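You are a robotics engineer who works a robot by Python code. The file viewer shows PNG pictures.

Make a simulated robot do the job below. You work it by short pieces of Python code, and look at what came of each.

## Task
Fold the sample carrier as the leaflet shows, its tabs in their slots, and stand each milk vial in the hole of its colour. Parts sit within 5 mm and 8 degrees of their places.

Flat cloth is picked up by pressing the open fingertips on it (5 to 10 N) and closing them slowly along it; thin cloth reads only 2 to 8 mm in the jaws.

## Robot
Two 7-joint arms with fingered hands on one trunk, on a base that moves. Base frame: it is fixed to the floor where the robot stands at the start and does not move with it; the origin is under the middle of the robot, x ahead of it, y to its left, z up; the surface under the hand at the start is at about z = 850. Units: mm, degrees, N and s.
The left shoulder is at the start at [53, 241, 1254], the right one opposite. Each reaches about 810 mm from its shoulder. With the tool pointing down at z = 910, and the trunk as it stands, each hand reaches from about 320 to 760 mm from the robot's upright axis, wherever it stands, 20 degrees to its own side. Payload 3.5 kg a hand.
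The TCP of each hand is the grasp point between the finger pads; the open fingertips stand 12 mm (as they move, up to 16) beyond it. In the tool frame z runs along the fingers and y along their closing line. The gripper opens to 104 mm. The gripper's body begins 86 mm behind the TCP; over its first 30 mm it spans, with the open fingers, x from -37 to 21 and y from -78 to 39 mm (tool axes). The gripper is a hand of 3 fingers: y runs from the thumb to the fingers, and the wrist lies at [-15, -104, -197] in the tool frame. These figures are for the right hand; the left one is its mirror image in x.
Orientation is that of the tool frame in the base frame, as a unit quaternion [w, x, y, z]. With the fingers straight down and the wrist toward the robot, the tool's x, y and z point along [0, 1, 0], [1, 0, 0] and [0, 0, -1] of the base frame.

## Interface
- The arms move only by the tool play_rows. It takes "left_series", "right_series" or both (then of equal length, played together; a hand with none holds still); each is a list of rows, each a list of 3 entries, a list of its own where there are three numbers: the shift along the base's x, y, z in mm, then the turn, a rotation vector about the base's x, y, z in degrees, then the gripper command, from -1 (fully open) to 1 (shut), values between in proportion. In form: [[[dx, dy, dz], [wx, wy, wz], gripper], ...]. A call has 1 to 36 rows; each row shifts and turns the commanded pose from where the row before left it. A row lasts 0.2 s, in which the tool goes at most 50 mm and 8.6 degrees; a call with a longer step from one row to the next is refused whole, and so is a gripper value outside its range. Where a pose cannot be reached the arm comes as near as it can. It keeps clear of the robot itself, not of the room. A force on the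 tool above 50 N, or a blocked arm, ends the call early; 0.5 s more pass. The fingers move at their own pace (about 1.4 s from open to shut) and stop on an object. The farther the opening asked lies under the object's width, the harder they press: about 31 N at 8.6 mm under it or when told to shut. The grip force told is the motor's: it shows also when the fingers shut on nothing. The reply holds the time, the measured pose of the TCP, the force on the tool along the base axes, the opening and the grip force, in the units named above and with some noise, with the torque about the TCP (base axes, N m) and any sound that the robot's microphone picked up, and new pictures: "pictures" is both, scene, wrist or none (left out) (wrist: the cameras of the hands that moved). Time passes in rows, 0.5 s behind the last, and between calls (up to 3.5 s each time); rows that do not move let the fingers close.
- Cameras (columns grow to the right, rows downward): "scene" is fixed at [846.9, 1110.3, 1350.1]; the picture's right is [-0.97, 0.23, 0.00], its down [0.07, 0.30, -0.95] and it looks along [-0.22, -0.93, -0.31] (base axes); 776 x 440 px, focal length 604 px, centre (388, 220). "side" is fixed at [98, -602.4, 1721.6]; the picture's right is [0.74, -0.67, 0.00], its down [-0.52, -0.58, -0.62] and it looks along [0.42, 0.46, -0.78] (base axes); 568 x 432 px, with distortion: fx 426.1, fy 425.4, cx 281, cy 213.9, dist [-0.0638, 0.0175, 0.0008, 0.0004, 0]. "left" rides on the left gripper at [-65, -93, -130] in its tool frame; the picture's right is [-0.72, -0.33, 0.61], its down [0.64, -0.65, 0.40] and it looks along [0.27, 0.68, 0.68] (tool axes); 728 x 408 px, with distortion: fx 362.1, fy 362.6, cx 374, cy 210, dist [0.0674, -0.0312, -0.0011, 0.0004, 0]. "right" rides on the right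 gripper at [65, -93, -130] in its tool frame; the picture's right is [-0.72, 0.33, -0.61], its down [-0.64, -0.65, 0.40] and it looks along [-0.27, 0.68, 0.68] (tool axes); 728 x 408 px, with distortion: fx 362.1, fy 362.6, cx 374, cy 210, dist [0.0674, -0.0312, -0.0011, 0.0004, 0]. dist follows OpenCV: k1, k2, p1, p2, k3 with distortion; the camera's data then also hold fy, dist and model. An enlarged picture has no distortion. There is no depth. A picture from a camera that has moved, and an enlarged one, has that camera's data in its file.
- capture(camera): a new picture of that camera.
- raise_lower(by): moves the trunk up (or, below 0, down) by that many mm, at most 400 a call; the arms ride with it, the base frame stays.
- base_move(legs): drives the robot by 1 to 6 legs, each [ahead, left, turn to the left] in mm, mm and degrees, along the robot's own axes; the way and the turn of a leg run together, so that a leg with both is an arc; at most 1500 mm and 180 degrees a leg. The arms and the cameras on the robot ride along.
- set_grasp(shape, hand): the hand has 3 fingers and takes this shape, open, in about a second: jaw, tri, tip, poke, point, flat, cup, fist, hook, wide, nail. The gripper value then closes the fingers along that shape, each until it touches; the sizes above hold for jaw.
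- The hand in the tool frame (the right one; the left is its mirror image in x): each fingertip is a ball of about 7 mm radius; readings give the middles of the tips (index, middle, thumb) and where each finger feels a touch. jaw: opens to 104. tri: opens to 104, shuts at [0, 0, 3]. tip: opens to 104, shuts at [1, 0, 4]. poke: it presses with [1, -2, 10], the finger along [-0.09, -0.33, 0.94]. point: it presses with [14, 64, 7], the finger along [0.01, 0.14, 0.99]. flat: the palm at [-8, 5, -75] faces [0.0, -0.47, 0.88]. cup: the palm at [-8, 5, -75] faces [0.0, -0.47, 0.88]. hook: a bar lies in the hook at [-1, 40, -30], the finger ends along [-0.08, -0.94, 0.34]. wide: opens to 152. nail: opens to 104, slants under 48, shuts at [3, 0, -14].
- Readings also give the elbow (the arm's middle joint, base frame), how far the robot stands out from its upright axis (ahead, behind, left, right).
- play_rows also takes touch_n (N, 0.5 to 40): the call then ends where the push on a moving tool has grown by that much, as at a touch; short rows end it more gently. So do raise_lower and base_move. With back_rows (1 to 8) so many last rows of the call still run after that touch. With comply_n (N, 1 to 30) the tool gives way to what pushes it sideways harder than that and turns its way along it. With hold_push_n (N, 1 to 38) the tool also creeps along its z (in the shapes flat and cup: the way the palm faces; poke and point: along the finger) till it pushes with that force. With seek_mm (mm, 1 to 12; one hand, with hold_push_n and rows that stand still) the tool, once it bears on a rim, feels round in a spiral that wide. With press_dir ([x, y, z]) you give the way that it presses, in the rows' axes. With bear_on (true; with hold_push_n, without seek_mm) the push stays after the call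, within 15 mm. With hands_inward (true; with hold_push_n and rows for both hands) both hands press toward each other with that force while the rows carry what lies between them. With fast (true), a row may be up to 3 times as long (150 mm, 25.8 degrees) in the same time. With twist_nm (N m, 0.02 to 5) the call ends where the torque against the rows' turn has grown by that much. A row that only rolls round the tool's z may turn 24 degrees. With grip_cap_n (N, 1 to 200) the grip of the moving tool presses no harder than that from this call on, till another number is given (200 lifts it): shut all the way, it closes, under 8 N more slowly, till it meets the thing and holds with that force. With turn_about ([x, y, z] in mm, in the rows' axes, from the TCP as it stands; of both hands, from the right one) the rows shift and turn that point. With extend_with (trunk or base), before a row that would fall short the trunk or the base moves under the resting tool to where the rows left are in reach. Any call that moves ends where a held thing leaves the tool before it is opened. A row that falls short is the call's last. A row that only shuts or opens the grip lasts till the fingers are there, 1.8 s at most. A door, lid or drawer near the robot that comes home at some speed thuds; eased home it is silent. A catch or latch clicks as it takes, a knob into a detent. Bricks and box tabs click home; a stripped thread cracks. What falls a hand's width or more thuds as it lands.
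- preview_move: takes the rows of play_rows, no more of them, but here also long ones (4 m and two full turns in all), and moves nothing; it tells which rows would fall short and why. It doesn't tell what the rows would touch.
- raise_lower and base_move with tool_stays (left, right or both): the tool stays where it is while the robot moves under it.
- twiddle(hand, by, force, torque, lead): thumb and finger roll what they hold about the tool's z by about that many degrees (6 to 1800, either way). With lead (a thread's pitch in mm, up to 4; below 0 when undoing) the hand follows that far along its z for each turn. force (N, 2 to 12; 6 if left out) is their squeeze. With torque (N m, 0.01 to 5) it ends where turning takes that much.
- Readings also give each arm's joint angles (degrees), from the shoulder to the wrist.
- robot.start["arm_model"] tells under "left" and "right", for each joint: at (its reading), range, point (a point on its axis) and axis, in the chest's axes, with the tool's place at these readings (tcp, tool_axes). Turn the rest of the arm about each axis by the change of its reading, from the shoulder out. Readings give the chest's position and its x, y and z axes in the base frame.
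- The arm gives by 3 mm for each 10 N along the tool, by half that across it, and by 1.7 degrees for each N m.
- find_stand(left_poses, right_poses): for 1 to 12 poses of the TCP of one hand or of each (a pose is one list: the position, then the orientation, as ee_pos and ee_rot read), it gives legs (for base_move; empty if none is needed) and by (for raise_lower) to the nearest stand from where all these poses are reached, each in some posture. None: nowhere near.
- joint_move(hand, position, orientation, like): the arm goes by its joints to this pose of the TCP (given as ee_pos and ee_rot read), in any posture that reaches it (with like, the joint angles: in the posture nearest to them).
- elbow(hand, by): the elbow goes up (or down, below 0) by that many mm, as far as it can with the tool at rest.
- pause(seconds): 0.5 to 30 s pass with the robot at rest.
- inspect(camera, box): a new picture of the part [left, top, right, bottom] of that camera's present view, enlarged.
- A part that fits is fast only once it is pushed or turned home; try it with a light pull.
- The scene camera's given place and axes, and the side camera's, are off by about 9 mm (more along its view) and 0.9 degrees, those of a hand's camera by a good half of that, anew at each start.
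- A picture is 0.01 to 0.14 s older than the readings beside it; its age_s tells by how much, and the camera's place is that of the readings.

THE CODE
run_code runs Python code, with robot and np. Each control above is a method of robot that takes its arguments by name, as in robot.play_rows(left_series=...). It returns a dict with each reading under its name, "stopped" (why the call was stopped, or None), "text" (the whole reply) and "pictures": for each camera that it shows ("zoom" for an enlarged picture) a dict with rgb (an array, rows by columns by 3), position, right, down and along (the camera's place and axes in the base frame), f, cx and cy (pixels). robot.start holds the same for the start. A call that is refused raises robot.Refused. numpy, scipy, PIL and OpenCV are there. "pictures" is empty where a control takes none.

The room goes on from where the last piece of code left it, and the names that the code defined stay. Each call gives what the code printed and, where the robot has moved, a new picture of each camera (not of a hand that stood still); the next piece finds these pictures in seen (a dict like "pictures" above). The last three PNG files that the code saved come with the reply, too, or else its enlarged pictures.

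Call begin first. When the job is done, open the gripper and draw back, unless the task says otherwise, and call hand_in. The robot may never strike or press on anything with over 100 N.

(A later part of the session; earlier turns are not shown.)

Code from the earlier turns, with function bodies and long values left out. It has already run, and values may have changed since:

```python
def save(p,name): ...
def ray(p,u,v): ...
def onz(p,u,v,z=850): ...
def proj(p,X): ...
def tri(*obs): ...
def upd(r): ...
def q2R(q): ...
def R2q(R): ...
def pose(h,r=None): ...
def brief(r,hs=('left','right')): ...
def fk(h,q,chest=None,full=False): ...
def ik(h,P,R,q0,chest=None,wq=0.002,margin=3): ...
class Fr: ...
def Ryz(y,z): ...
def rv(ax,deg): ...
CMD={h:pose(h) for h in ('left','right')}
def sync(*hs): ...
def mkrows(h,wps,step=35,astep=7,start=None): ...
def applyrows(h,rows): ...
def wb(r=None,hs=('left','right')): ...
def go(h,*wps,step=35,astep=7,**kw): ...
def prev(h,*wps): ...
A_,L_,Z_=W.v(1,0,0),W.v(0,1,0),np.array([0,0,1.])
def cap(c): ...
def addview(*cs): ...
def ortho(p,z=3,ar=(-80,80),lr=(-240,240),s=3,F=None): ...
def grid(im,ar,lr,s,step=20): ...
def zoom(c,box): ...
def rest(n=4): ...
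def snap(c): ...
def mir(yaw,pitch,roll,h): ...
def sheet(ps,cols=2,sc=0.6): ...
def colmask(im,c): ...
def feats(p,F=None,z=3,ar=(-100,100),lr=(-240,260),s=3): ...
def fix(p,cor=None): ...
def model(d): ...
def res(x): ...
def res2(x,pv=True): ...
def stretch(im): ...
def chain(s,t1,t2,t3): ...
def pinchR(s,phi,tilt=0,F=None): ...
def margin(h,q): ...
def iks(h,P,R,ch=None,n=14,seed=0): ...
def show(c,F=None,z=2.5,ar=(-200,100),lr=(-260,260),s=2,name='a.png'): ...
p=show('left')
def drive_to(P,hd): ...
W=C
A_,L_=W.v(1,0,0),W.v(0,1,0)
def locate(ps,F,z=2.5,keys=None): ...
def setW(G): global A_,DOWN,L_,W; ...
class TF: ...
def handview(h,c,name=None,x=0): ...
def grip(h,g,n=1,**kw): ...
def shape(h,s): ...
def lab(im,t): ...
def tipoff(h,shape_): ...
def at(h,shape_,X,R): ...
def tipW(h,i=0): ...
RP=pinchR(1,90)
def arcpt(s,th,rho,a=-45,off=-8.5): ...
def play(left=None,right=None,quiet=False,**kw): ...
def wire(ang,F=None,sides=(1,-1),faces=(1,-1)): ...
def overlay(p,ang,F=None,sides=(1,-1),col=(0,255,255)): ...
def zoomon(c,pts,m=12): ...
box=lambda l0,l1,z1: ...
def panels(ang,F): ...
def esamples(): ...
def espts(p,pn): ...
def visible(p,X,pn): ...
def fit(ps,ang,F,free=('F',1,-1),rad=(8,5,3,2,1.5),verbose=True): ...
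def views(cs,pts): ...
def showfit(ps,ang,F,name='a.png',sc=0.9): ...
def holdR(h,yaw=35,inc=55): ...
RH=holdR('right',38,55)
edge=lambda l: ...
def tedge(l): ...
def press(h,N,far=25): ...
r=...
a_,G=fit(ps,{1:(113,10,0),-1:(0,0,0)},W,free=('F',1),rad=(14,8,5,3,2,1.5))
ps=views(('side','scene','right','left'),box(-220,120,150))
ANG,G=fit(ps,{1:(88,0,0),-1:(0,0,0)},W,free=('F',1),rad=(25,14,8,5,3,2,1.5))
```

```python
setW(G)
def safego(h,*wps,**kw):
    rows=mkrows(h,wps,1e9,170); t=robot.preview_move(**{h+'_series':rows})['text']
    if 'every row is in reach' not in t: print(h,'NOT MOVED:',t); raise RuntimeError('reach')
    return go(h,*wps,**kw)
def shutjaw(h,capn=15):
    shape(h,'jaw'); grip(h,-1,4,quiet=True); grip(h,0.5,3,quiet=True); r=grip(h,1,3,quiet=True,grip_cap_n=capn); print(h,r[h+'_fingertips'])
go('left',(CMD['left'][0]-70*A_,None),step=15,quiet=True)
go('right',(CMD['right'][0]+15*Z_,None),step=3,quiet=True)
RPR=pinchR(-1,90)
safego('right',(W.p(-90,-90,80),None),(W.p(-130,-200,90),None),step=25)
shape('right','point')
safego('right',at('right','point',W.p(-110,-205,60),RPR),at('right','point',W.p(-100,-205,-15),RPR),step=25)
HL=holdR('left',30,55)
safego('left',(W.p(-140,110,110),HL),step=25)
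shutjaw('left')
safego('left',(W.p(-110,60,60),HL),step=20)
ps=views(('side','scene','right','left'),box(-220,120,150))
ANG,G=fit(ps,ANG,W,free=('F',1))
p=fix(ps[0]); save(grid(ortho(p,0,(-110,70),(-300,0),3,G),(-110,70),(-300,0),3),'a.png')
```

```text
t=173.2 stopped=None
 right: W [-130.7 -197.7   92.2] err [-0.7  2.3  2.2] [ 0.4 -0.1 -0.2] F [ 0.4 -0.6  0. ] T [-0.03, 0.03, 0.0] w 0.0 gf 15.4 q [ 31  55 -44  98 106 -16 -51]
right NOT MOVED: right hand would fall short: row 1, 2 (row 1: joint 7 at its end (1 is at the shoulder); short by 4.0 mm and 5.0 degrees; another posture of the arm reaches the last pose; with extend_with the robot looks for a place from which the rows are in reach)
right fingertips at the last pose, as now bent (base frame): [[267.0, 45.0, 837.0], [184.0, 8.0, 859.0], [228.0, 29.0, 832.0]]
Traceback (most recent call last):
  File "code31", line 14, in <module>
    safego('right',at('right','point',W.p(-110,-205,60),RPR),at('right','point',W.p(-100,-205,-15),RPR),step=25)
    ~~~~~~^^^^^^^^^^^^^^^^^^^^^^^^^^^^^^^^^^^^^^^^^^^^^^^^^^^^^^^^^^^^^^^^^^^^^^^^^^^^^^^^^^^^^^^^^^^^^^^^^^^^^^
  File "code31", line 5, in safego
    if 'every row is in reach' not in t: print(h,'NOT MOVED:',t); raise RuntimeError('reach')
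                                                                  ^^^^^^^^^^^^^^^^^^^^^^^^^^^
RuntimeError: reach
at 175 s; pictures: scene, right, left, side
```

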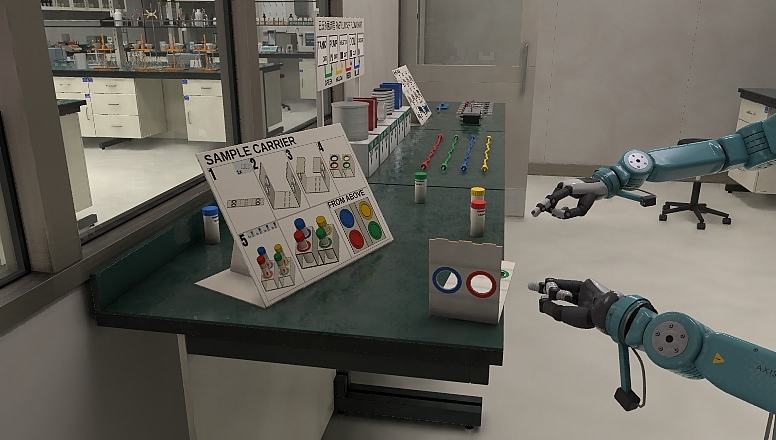

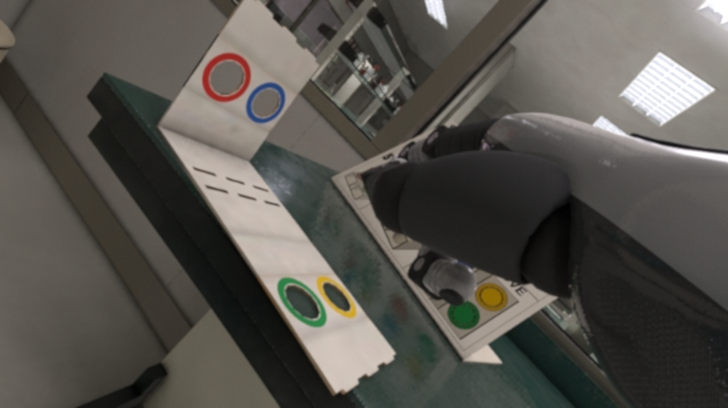

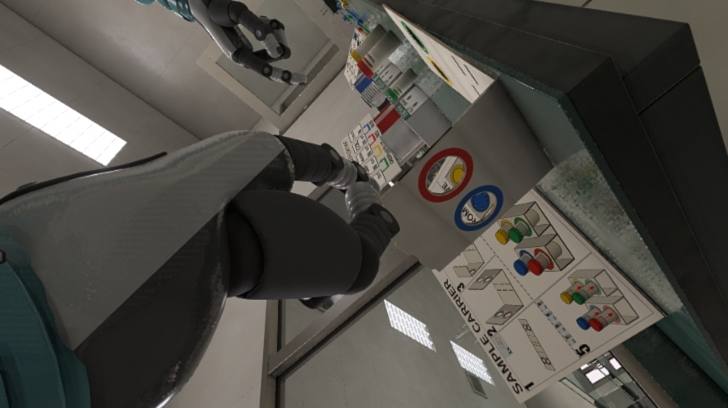

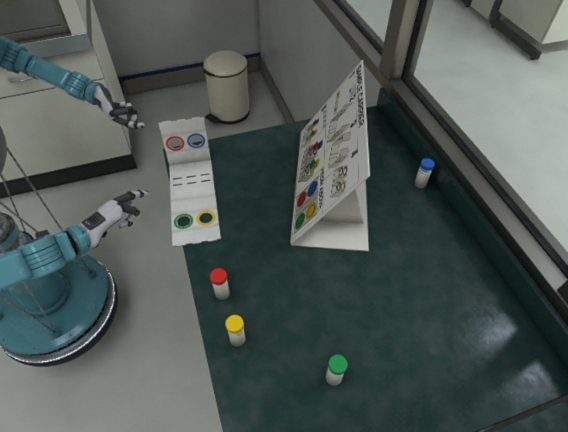

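```python
safego('right',(W.p(-130,-220,130),pinchR(-1,110,50)),at('right','point',W.p(-110,-205,60),RPR),at('right','point',W.p(-100,-205,-15),RPR),step=25)
HL=holdR('left',30,55)
safego('left',(W.p(-130,200,140),pinchR(1,110,50)),(W.p(-140,130,110),HL),step=25)
shutjaw('left')
safego('left',(W.p(-110,60,60),HL),step=20)
ps=views(('side','scene','right','left'),box(-220,120,150))
ANG,G=fit(ps,ANG,W,free=('F',1))
p=fix(ps[0]); save(grid(ortho(p,0,(-110,70),(-300,0),3,G),(-110,70),(-300,0),3),'a.png')
```

```text
t=180.1 stopped=None
 right: W [ -98.5 -269.8   -0.9] err [ 1.   1.7 -0.2] [ 0.1 -0.1  0.1] F [ 0.1  0.2 -0.6] T [0.02, -0.03, 0.02] w 0.0 gf 0.0 q [ 49  44 -97  56  51  55 -72]
t=185.2 stopped=None
 left: W [-139.8  130.   110.7] err [0.2 0.  0.7] [ 0.1  0.1 -0.1] F [0.4 0.5 0.1] T [-0.01, -0.03, 0.02] w 95.8 gf 0.2 q [  6  14 -16 121  18 -45  -2]
left [[-7.6, 3.9, 4.2], [11.6, 2.2, 2.4], [0.6, -2.8, 2.7]]
t=193.4 stopped=None
 left: W [-108.5   60.1   60.9] err [1.5 0.1 0.9] [ 0.   0.2 -0.2] F [-1.1  0.1  0.9] T [0.0, -0.02, -0.01] w 0.1 gf 14.9 q [ 15  12 -30 103   3 -34  13]
fit: shift [-0.4  0.3] turn 0.07 L [82.6  3.  -3.3] R [0. 0. 0.] n [216, 55, 235, 81, 59, 201, 107] med 0.37 tipL [ 86.3 148.8] tipR [-218.3    1.5]
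at 193 s; pictures: scene, right, left, side, a.png
```

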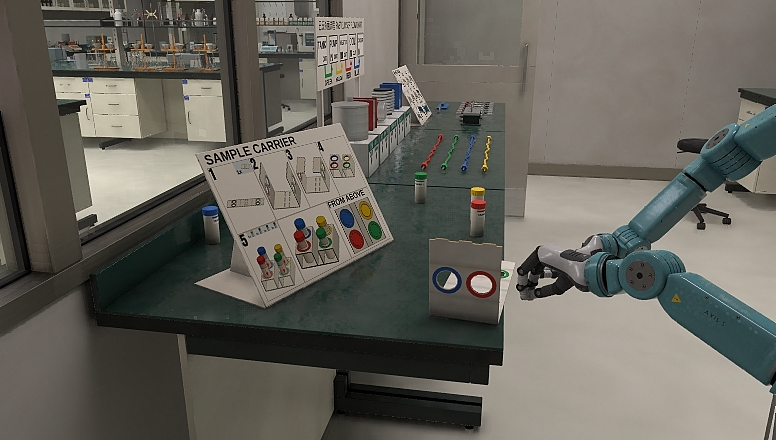

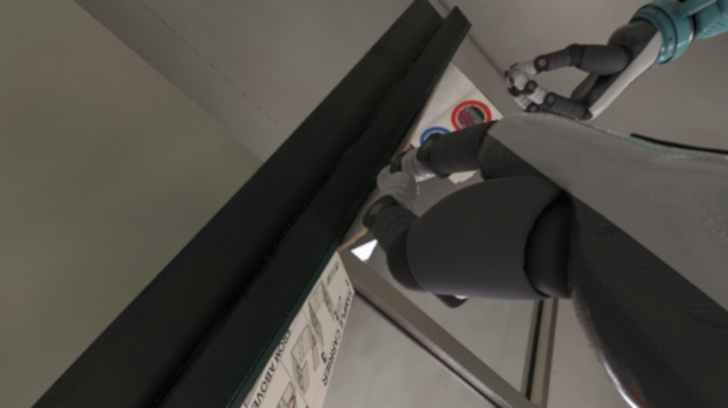

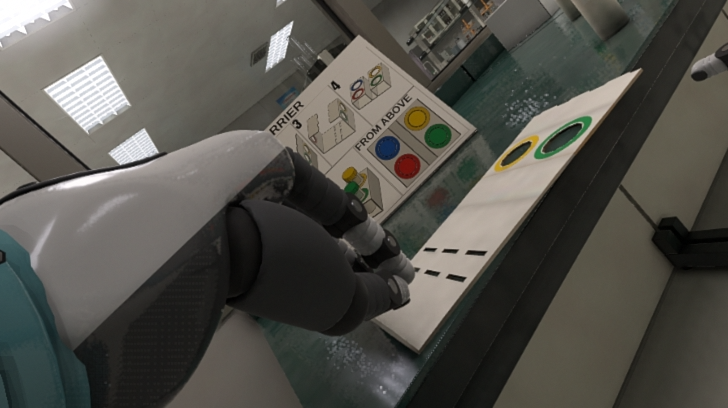

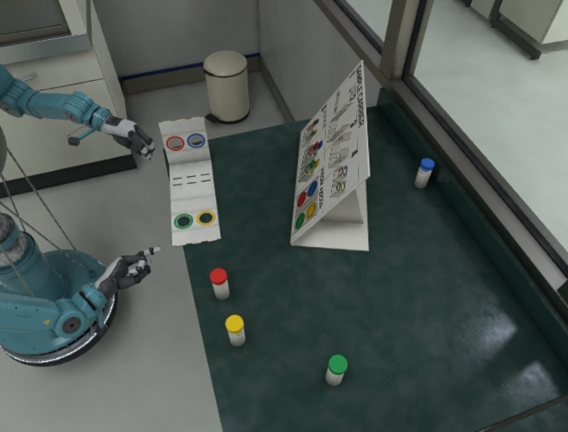

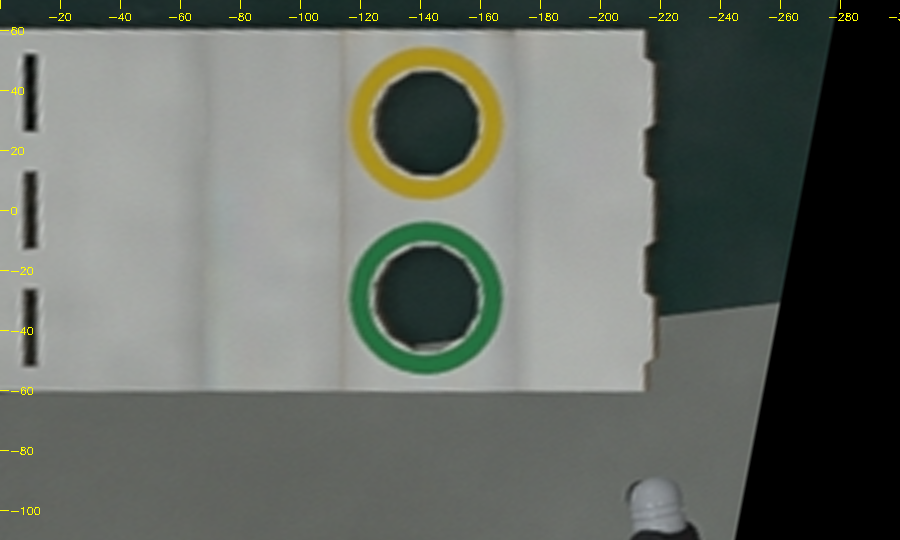

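```python
setW(G)
go('left',(W.p(-75,42,40),HL),(W.p(-30,24,30),HL),(W.p(-30,24,23),HL),step=12,quiet=True)
press('left',5)
r=go('right',at('right','point',W.p(-75,-200,-14),RPR),step=12,quiet=True)
r=go('right',at('right','point',W.p(-52,-200,-14),RPR),step=4,touch_n=3); print(tipW('right'))
if not r['stopped']:
    r=go('right',*[at('right','point',arcpt(-1,th,rho,a),RPR) for th,rho,a in ((0,128,-52),(5,126,-52),(10,124,-50),(20,122,-45),(30,122,-45),(40,122,-45))],(None,None,None,3),step=5)
    print(tipW('right'),r.get('right_touch'))
ps=views(('side','scene','right','left'),box(-200,120,150))
a_,G=fit(ps,{1:ANG[1],-1:(36,5,0)},W,free=('F',-1),rad=(14,8,5,3,2,1.5))
showfit(ps,a_,G)
```

```text
>> ["stopped in row 6 (left hand): the force on the tool changed by as much as was asked; the commanded pose now lies on the row's line, as far along as the tool got"]
touch at [-29.6  24.3  15. ] None
t=202.0 stopped=None
 left: W [-29.6  25.3  14.4] err [0.  0.9 2.5] [ 0.  -0.3 -0.1] F [-1.3  1.2  4.3] T [-0.01, 0.01, -0.01] w 0.1 gf 15.2 q [ 29   4 -32  72   5 -19  11]
[[-7.6, 3.9, 4.2], [11.6, 2.2, 2.4], [0.0, -1.5, 0.8]] None
t=204.7 stopped=None
 right: W [ -52.9 -264.2    1.7] err [-1.3  2.3  1.4] [ 0.  -0.2 -0. ] F [ 0.7  0.2 -1.2] T [-0.01, 0.01, -0.03] w 0.0 gf 0.0 q [ 52  35 -98  40  48  57 -62]
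[ -52.5 -201.5  -12.4]
t=210.0 stopped=None
 right: W [ -44.9 -234.3   87.3] err [-0.3  1.1 -0.4] [-0.2  0.   0. ] F [ 0.  -0.8 -0.8] T [-0.06, 0.02, -0.03] w 0.0 gf 0.1 q [ 59  48 -93  72  53  38 -73]
[ -44.1 -172.    73.4] [[10.8, 69.5, -2.7], None, None]
fit: shift [1.8 0.2] turn 0.91 L [82.6  3.  -3.3] R [35.7  5.8  6.6] n [140, 33, 220, 131, 57, 165, 85] med 0.58 tipL [ 86.3 148.8] tipR [-180.2  100. ]
at 210 s; pictures: scene, right, left, side, a.png
```

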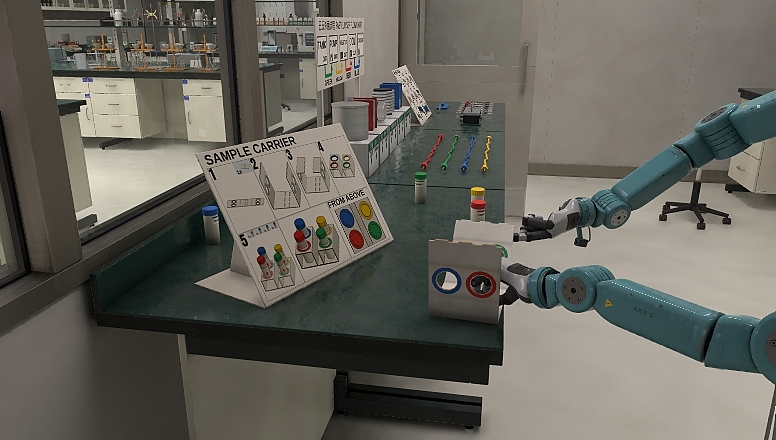

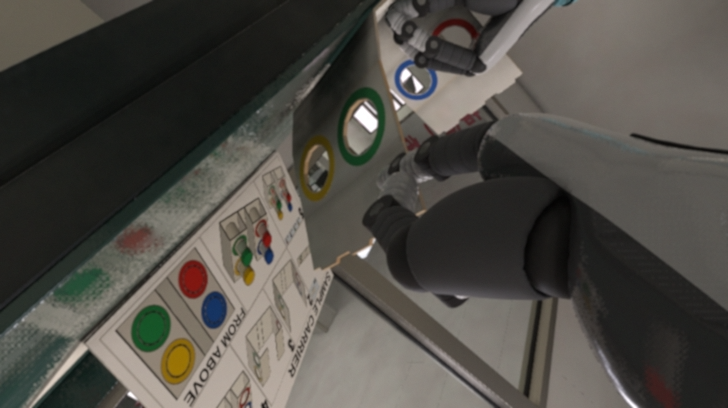

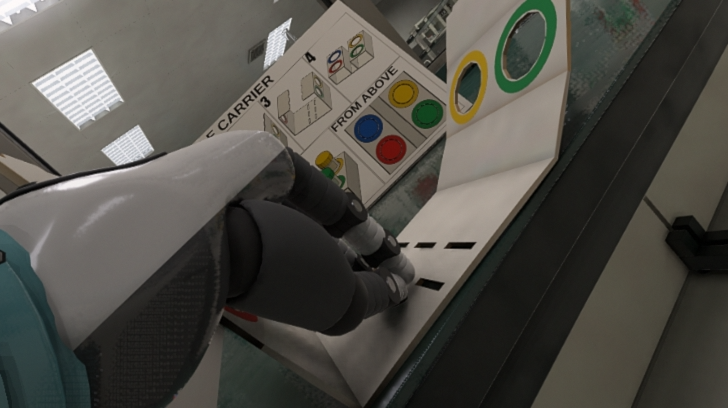

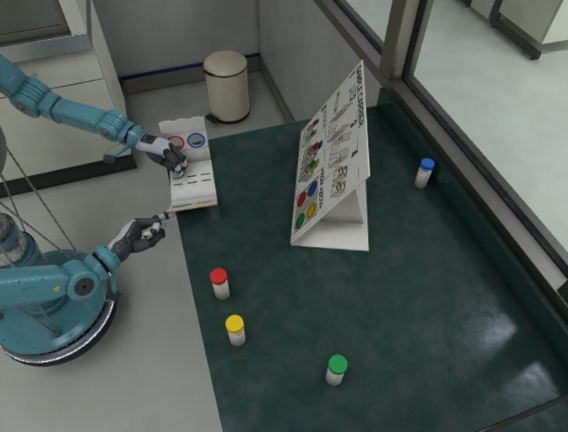

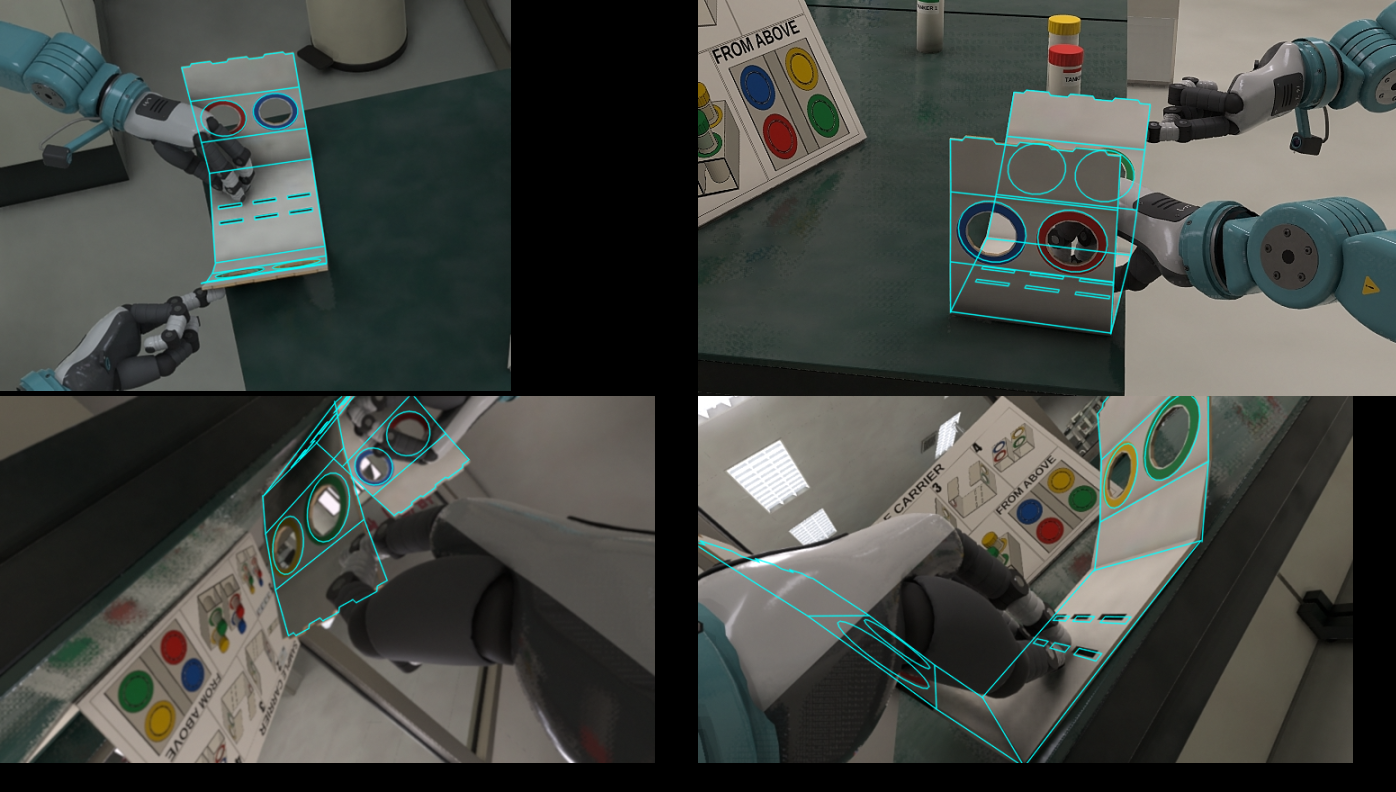

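```python
setW(G)
r=go('right',*[at('right','point',arcpt(-1,th,122,-44,off=-6),RPR) for th in (50,60,70,80,90,100,110)],(None,None,None,2),step=6)
print(tipW('right'),r.get('right_touch'),W.iv(r['left_force']))
for th in (116,122):
    r=go('right',at('right','point',arcpt(-1,th,122,-44,off=-5.5),RPR),(None,None,None,4),step=5,quiet=True)
    print(th,tipW('right'),W.iv(r['right_force']),W.iv(r['left_force']),r.get('right_touch'),r['stopped'])
ps=views(('side','scene','right','left'),box(-120,120,150))
a_,G=fit(ps,{1:ANG[1],-1:(116,8,0)},W,free=('F',-1),rad=(14,8,5,3,2,1.5))
go('right',*[at('right','point',arcpt(-1,th,122,-44,off=-5.5),RPR) for th in (110,100,90,80,70)],(None,None,None,3),step=6)
go('right',(CMD['right'][0]-70*A_,None),step=15,quiet=True)
ps=views(('side','scene','right','left'),box(-120,120,150))
ANG,G=fit(ps,{1:ANG[1],-1:(86,2,0)},G,rad=(14,8,5,3,2,1.5))
showfit(ps,ANG,G)
```

```text
t=216.3 stopped=None
 right: W [-44.5 -98.8 133.2] err [0.1 1.6 0.7] [-0.   0.1  0.2] F [ 0.4 -0.7 -0.2] T [-0.03, -0.03, 0.01] w 0.0 gf 0.1 q [  48   39  -70   89   77   14 -112]
[-44.3 -36.2 118.4] [[19.3, 68.3, -3.5], None, None] [0.3 1.  3.3]
116 [-43.7 -22.6 114.7] [0.4 0.3 0.4] [-0.7  0.9  3.4] [[19.2, 68.8, -4.4], None, None] None
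122 [-42.1 -12.7 109. ] [-0.1 -0.8  0.3] [-0.5 -0.2  2.3] [[18.3, 69.0, -3.7], None, None] None
fit: shift [0.4 0.8] turn 0.20 L [82.6  3.  -3.3] R [115.1  10.1  -2.7] n [100, 24, 154, 77, 56, 258, 111] med 0.47 tipL [ 86.3 148.8] tipR [  6.8 127.9]
t=224.7 stopped=None
 right: W [ -43.7 -181.6  128.6] err [1.  1.8 0. ] [-0.1 -0.1  0.1] F [-0.8  0.4 -0.2] T [-0.02, -0.0, 0.02] w 96.0 gf 0.1 q [ 58  48 -86  84  61  26 -85]
fit: shift [-0.1 -1.7] turn -0.21 L [81.6  3.7  0.8] R [84.8 -1.6  6.4] n [133, 48, 200, 108, 39, 284, 114] med 0.51 tipL [ 84.5 149. ] tipR [-81.1 149.2]
at 226 s; pictures: scene, right, side, a.png
```

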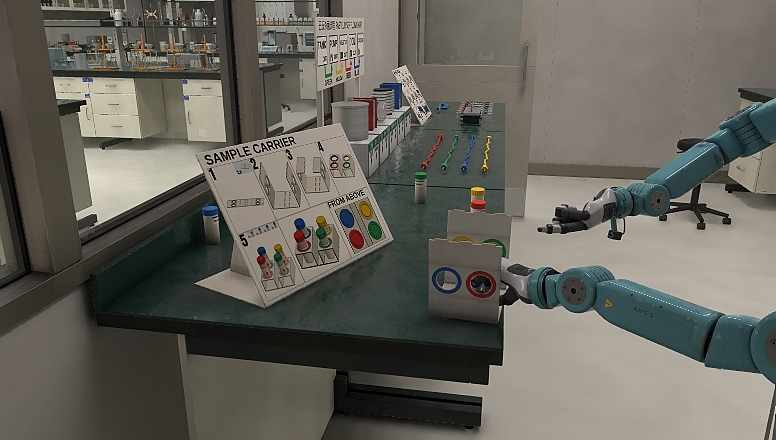

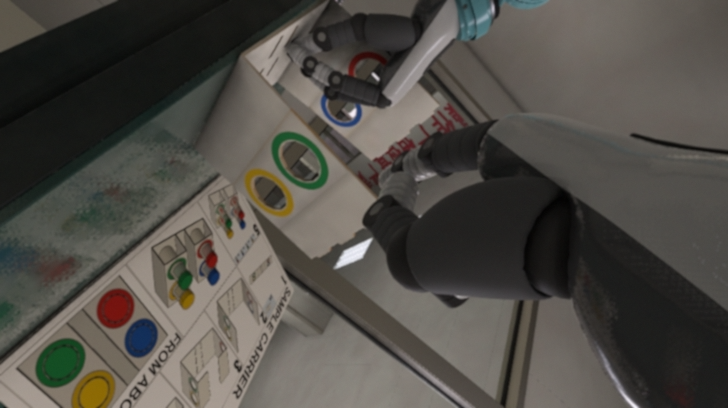

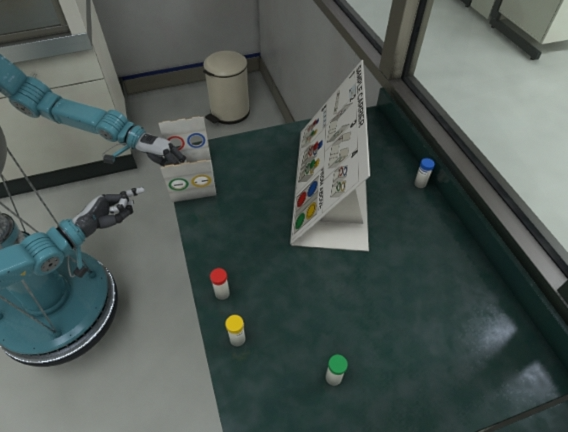

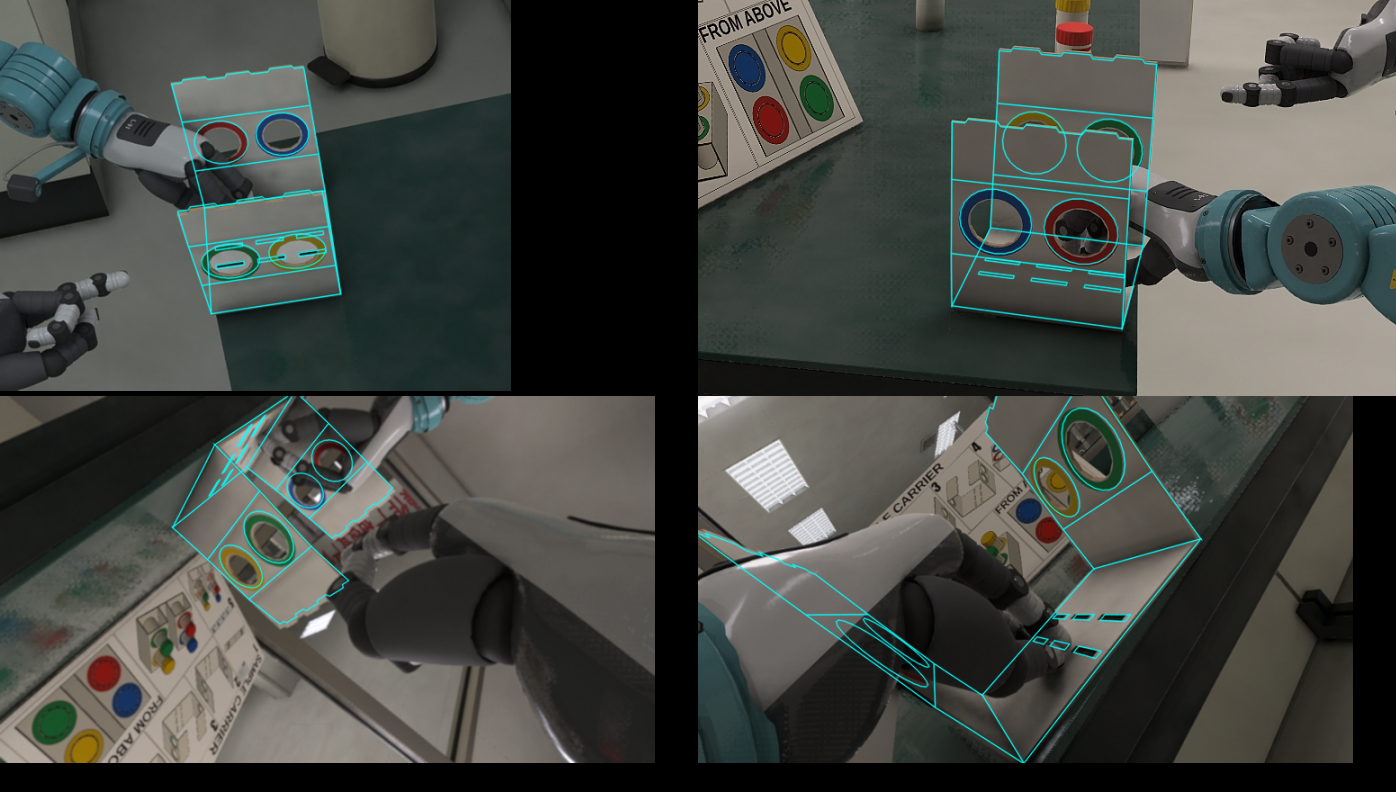

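```python
setW(G)
def pinchpose(s,ang,k,dist,a=-52,tilt=0,F=None):
    F=F or W
    c,d=chain(s,*ang); pt=c[k]+dist*d[k]
    return (F.p(a,pt[0],pt[1]-0.25),pinchR(s,sum(ang[:k+1]),tilt,F))
def gw(w): return 1-2*w/104.
shape('right','jaw'); grip('right',-1,4,quiet=True); r=grip('right',gw(30),3,quiet=True); print(r['right_fingertips'])
a0=np.array([84.,1,2])
path=[a0,np.array([78,14,5.])]+[np.array([78-8*t,14+t,5+115*t]) for t in np.linspace(0,1,9)[1:]]
pre=pinchpose(-1,a0,2,27,a=-85)
prev('right',pre,*[pinchpose(-1,q,2,27) for q in path])
```

```text
[[6.2, 22.0, 4.1], [-10.8, 22.0, 4.2], [0.2, -22.1, 2.5]]
right preview: every row is in reach
right fingertips at the last pose, as now bent (base frame): [[380.0, 120.0, 922.0], [387.0, 134.0, 915.0], [391.0, 142.0, 960.0]]
at 231 s; pictures: scene, right, side
```

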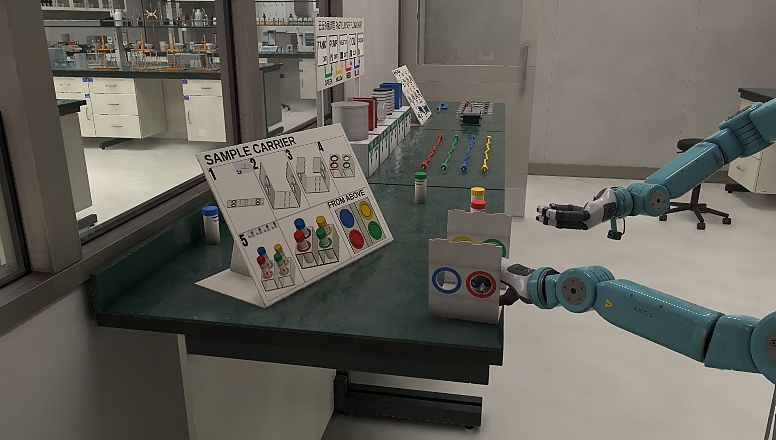

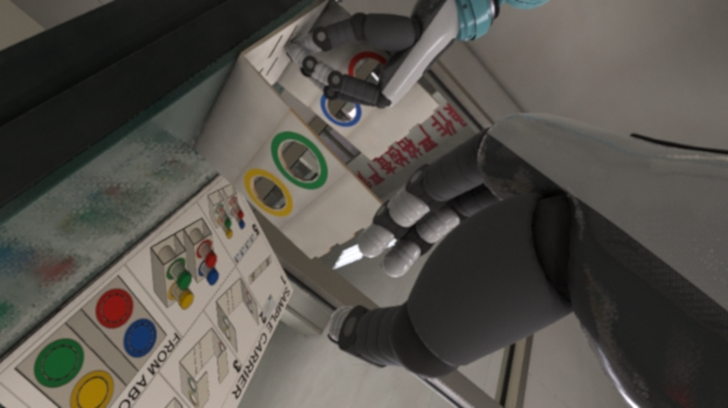

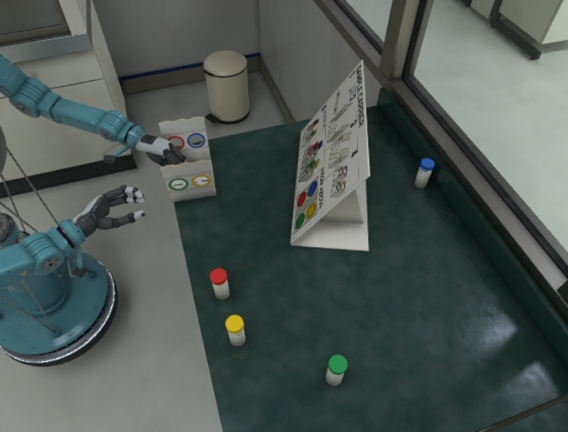

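```python
go('right',pinchpose(-1,a0,2,27,a=-95),step=25,quiet=True)
go('right',pinchpose(-1,a0,2,27,a=-51),(None,None,None,2),step=10)
r=grip('right',gw(14),2,quiet=True); r=grip('right',1,3,grip_cap_n=12); print(r['right_fingertips'],r.get('right_touch'))
r=go('left',(None,None,None,4))
ps=views(('side','scene','right','left'),box(-120,120,150))
a_,G=fit(ps,ANG,W)
showfit(ps,a_,G)
```

```text
t=233.5 stopped=None
 right: W [-49.1 -79.4 131.8] err [1.9 1.7 1.6] [0.1 0.1 0.3] F [-0.4  0.6  0.3] T [0.0, 0.0, 0.0] w 27.9 gf 0.1 q [  50   38  -75   88   79   18 -110]
t=236.5 stopped=None
 right: W [-49.2 -79.9 131.8] err [1.8 1.2 1.6] [0.1 0.1 0.3] F [-0.  -0.6  0.5] T [0.01, -0.01, 0.04] w 0.0 gf 12.1 q [  50   38  -75   88   79   18 -110]
[[6.7, 5.0, 3.8], [-10.5, 7.1, 4.6], [-0.3, -7.8, 2.9]] [[6.6, 0.1, 4.0], [-11.0, 0.1, 4.3], [-0.2, -1.9, 3.1]]
t=237.4 stopped=None
 left: W [-30.9  26.6  13.1] err [0.4 1.1 1.2] [-0.2  0.   0.2] F [-0.6  0.   2.3] T [0.01, -0.0, -0.02] w 0.1 gf 15.3 q [ 30   4 -32  71   5 -19  11]
fit: shift [-0.1  1.1] turn -0.57 L [82.6  3.   0.8] R [83.3  0.9  6.2] n [141, 37, 206, 131, 40, 276, 88] med 0.47 tipL [ 82.9 149.2] tipR [-80.6 149.2]
at 237 s; pictures: scene, right, side, a.png
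```

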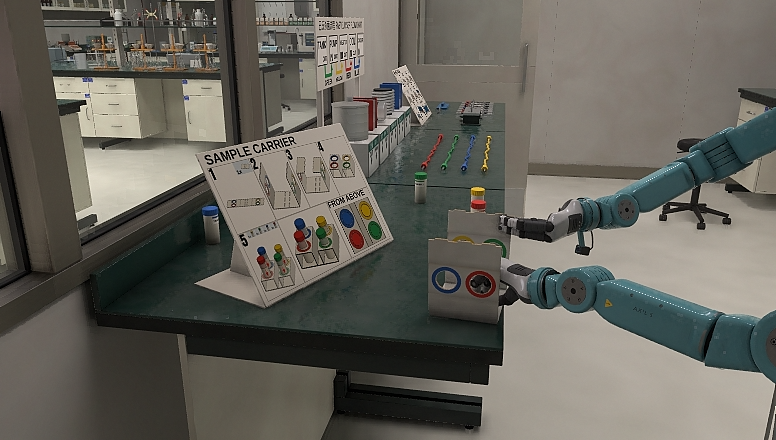

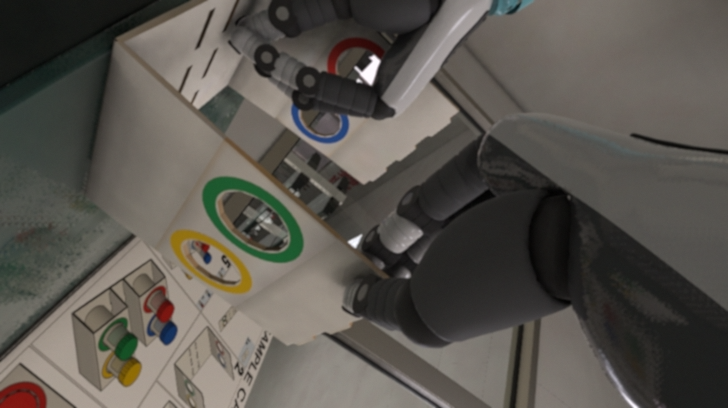

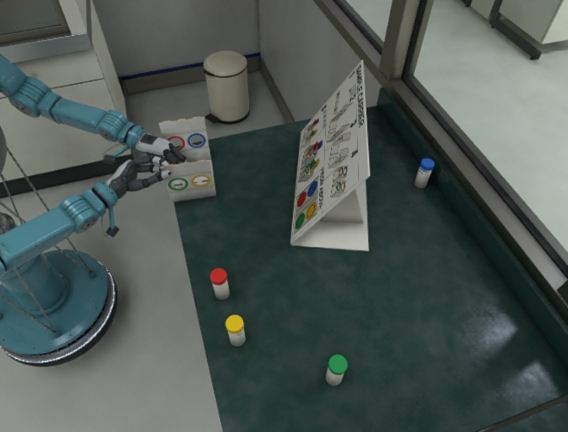

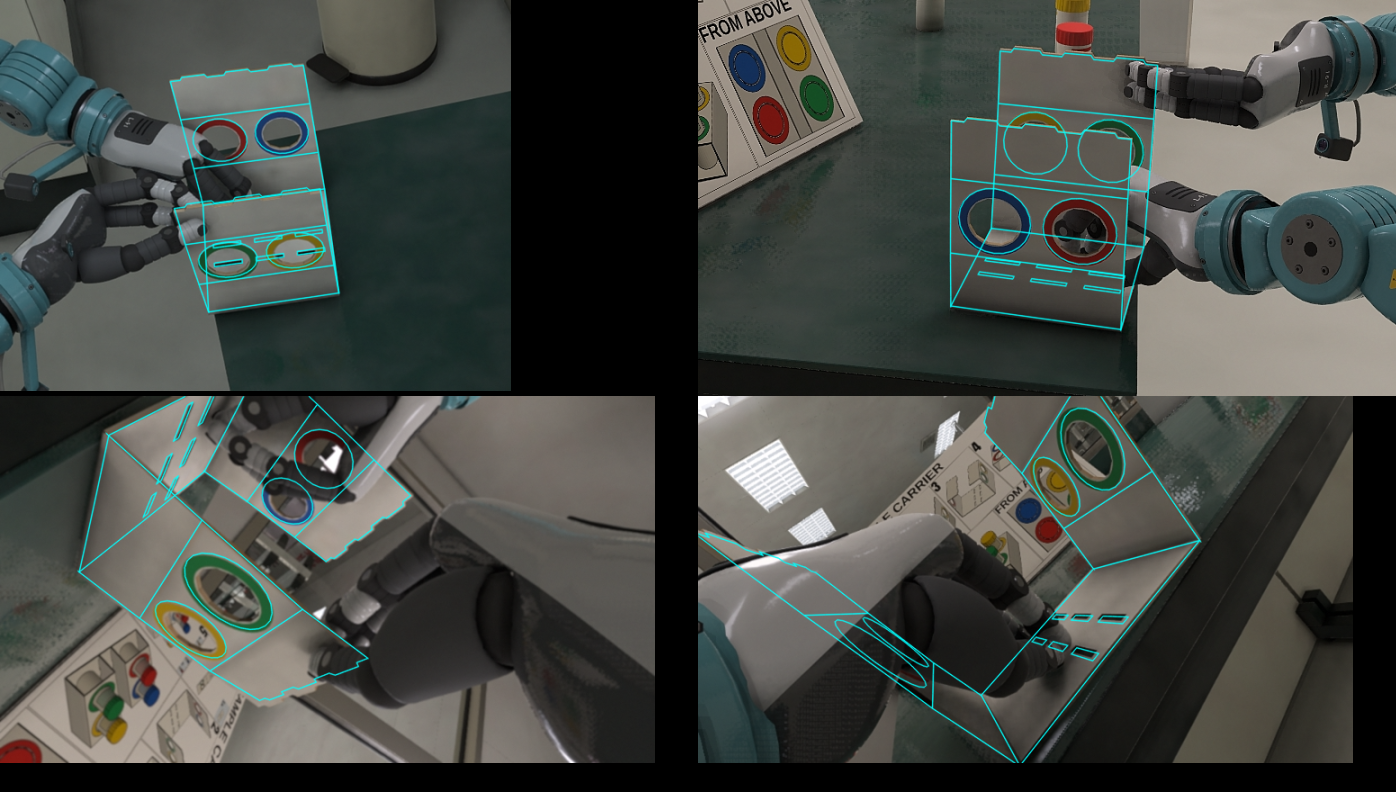

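```python
r=go('left',(CMD['left'][0]-1.8*Z_,None,None,2),(None,None,None,4))
r=go('right',*[pinchpose(-1,q,2,27,a=-51) for q in path[1:6]],(None,None,None,3),step=4,astep=3)
print(r['right_fingertips'],r.get('right_touch'),W.iv(r['left_force']),path[5])
ps=views(('side','scene','right','left'),box(-120,120,150))
a_,G=fit(ps,{1:ANG[1],-1:path[5]},W,rad=(12,8,5,3,2,1.5))
showfit(ps,a_,G)
```

```text
t=238.7 stopped=None
 left: W [-31.1  26.9  12.8] err [0.2 1.4 2.7] [-0.4 -0.1  0. ] F [-0.3 -0.4  3.6] T [-0.01, -0.03, 0.01] w 0.1 gf 15.4 q [ 29   4 -32  71   5 -18  11]
t=244.6 stopped=None
 right: W [-50.1 -59.4 116.9] err [0.9 0.9 1.8] [ 0.1 -0.1 -0. ] F [0.1 1.1 4. ] T [0.01, -0.02, 0.02] w 0.0 gf 12.1 q [  33   16  -40   98   11  -53 -124]
[[4.6, 5.3, 3.8], [-11.0, 3.5, 3.3], [-0.3, -7.8, 2.9]] [[5.7, 0.9, 3.7], [-9.5, -0.5, 3.7], [-1.5, -3.3, 2.5]] [ 1.9 -0.9  4.8] [74.  14.5 62.5]
fit: shift [0.1 1. ] turn -1.14 L [83.5  2.6 -4.2] R [76.1 13.4 51.2] n [159, 29, 172, 112, 39, 273, 130] med 0.40 tipL [ 85.5 148.9] tipR [-46.  131.7]
at 245 s; pictures: scene, right, side, a.png
```

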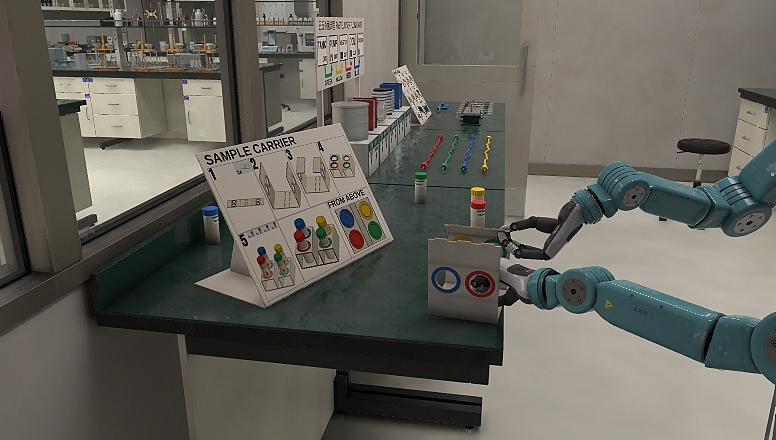

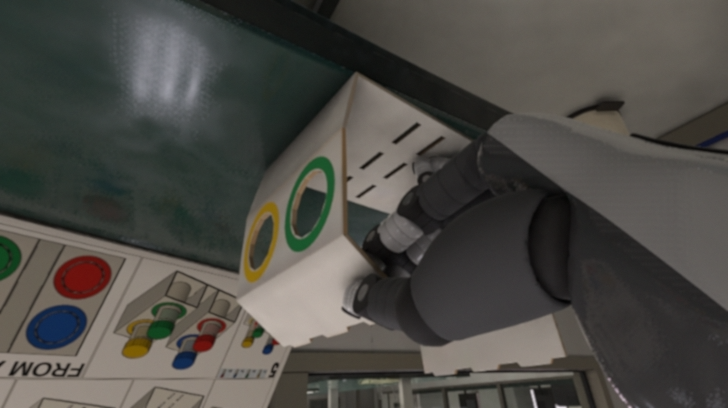

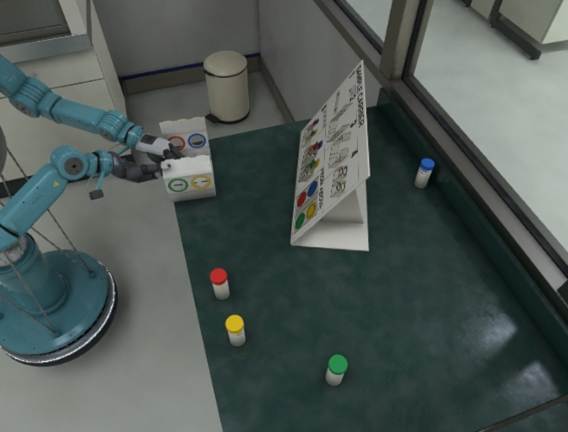

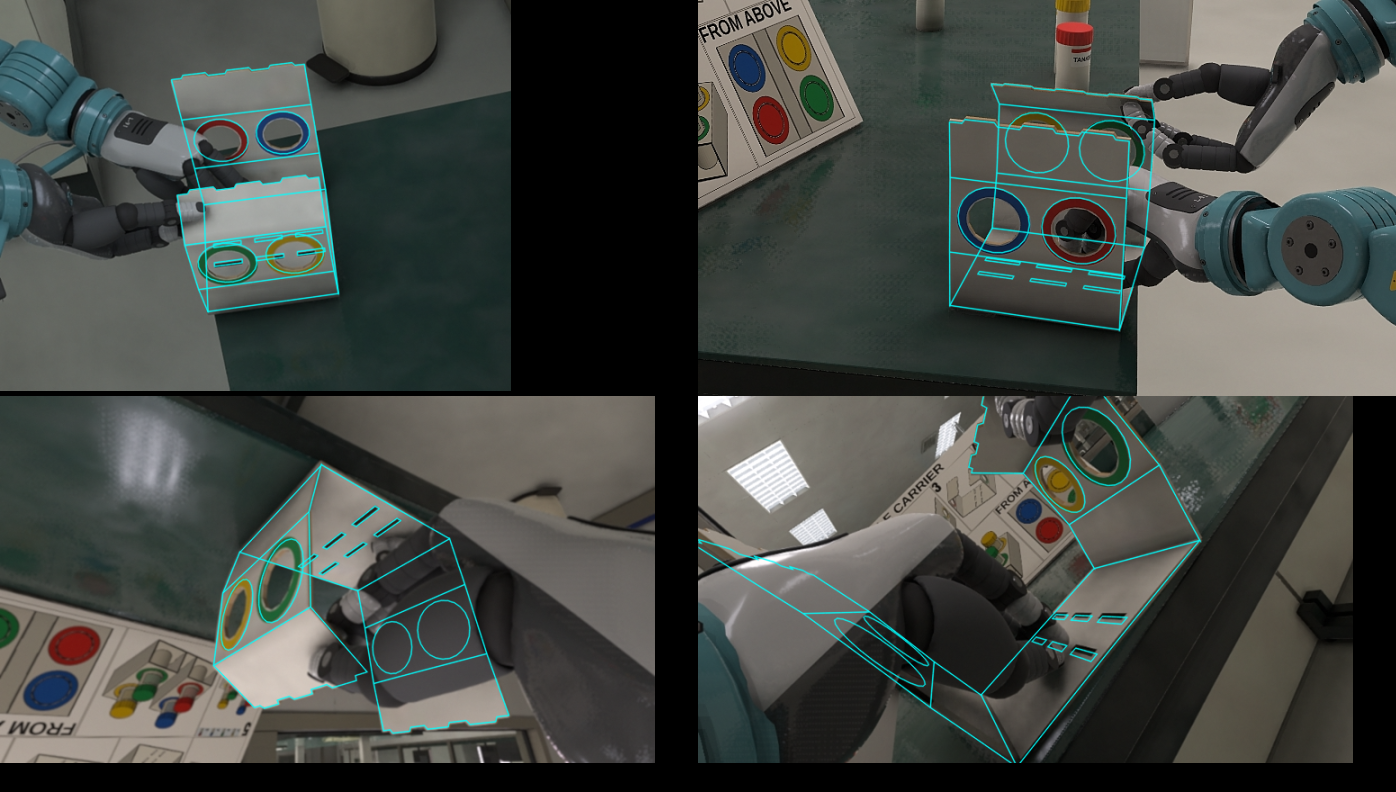

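```python
p2=[np.array([73-5*t,13-1*t,65+62*t]) for t in np.linspace(0,1,6)[1:]]
r=safego('right',*[pinchpose(-1,q,2,27,a=-51) for q in p2],(None,None,None,3),step=4,astep=3)
print(r['right_fingertips'],r.get('right_touch'),W.iv(r['left_force']),p2[-1])
ps=views(('side','scene','right','left'),box(-120,120,150))
a_,G=fit(ps,{1:ANG[1],-1:p2[-1]-[0,0,10]},W,rad=(12,8,5,3,2,1.5))
showfit(ps,a_,G)
```

```text
t=249.3 stopped=None
 right: W [-50.9 -71.8  89.6] err [0.1 1.  2.3] [ 0.   0.2 -0.2] F [0.3 1.9 3.3] T [0.04, -0.03, -0.06] w 0.0 gf 12.0 q [  42   10  -61   85  -18  -77 -138]
[[5.4, 5.0, 4.9], [-10.8, 5.3, 4.6], [1.3, -7.7, 3.0]] [[6.4, 1.1, 5.0], [-9.2, -0.5, 3.9], [0.3, -3.5, 2.9]] [ 0.1 -0.8  5.1] [ 68.  12. 127.]
fit: shift [ 0.7 -0.5] turn -0.15 L [82.5  2.3  1.5] R [ 69.7   9.6 121.6] n [144, 32, 157, 96, 27, 134, 99] med 0.42 tipL [ 83.9 149.1] tipR [-53.6  83.9]
at 249 s; pictures: scene, right, side, a.png
```

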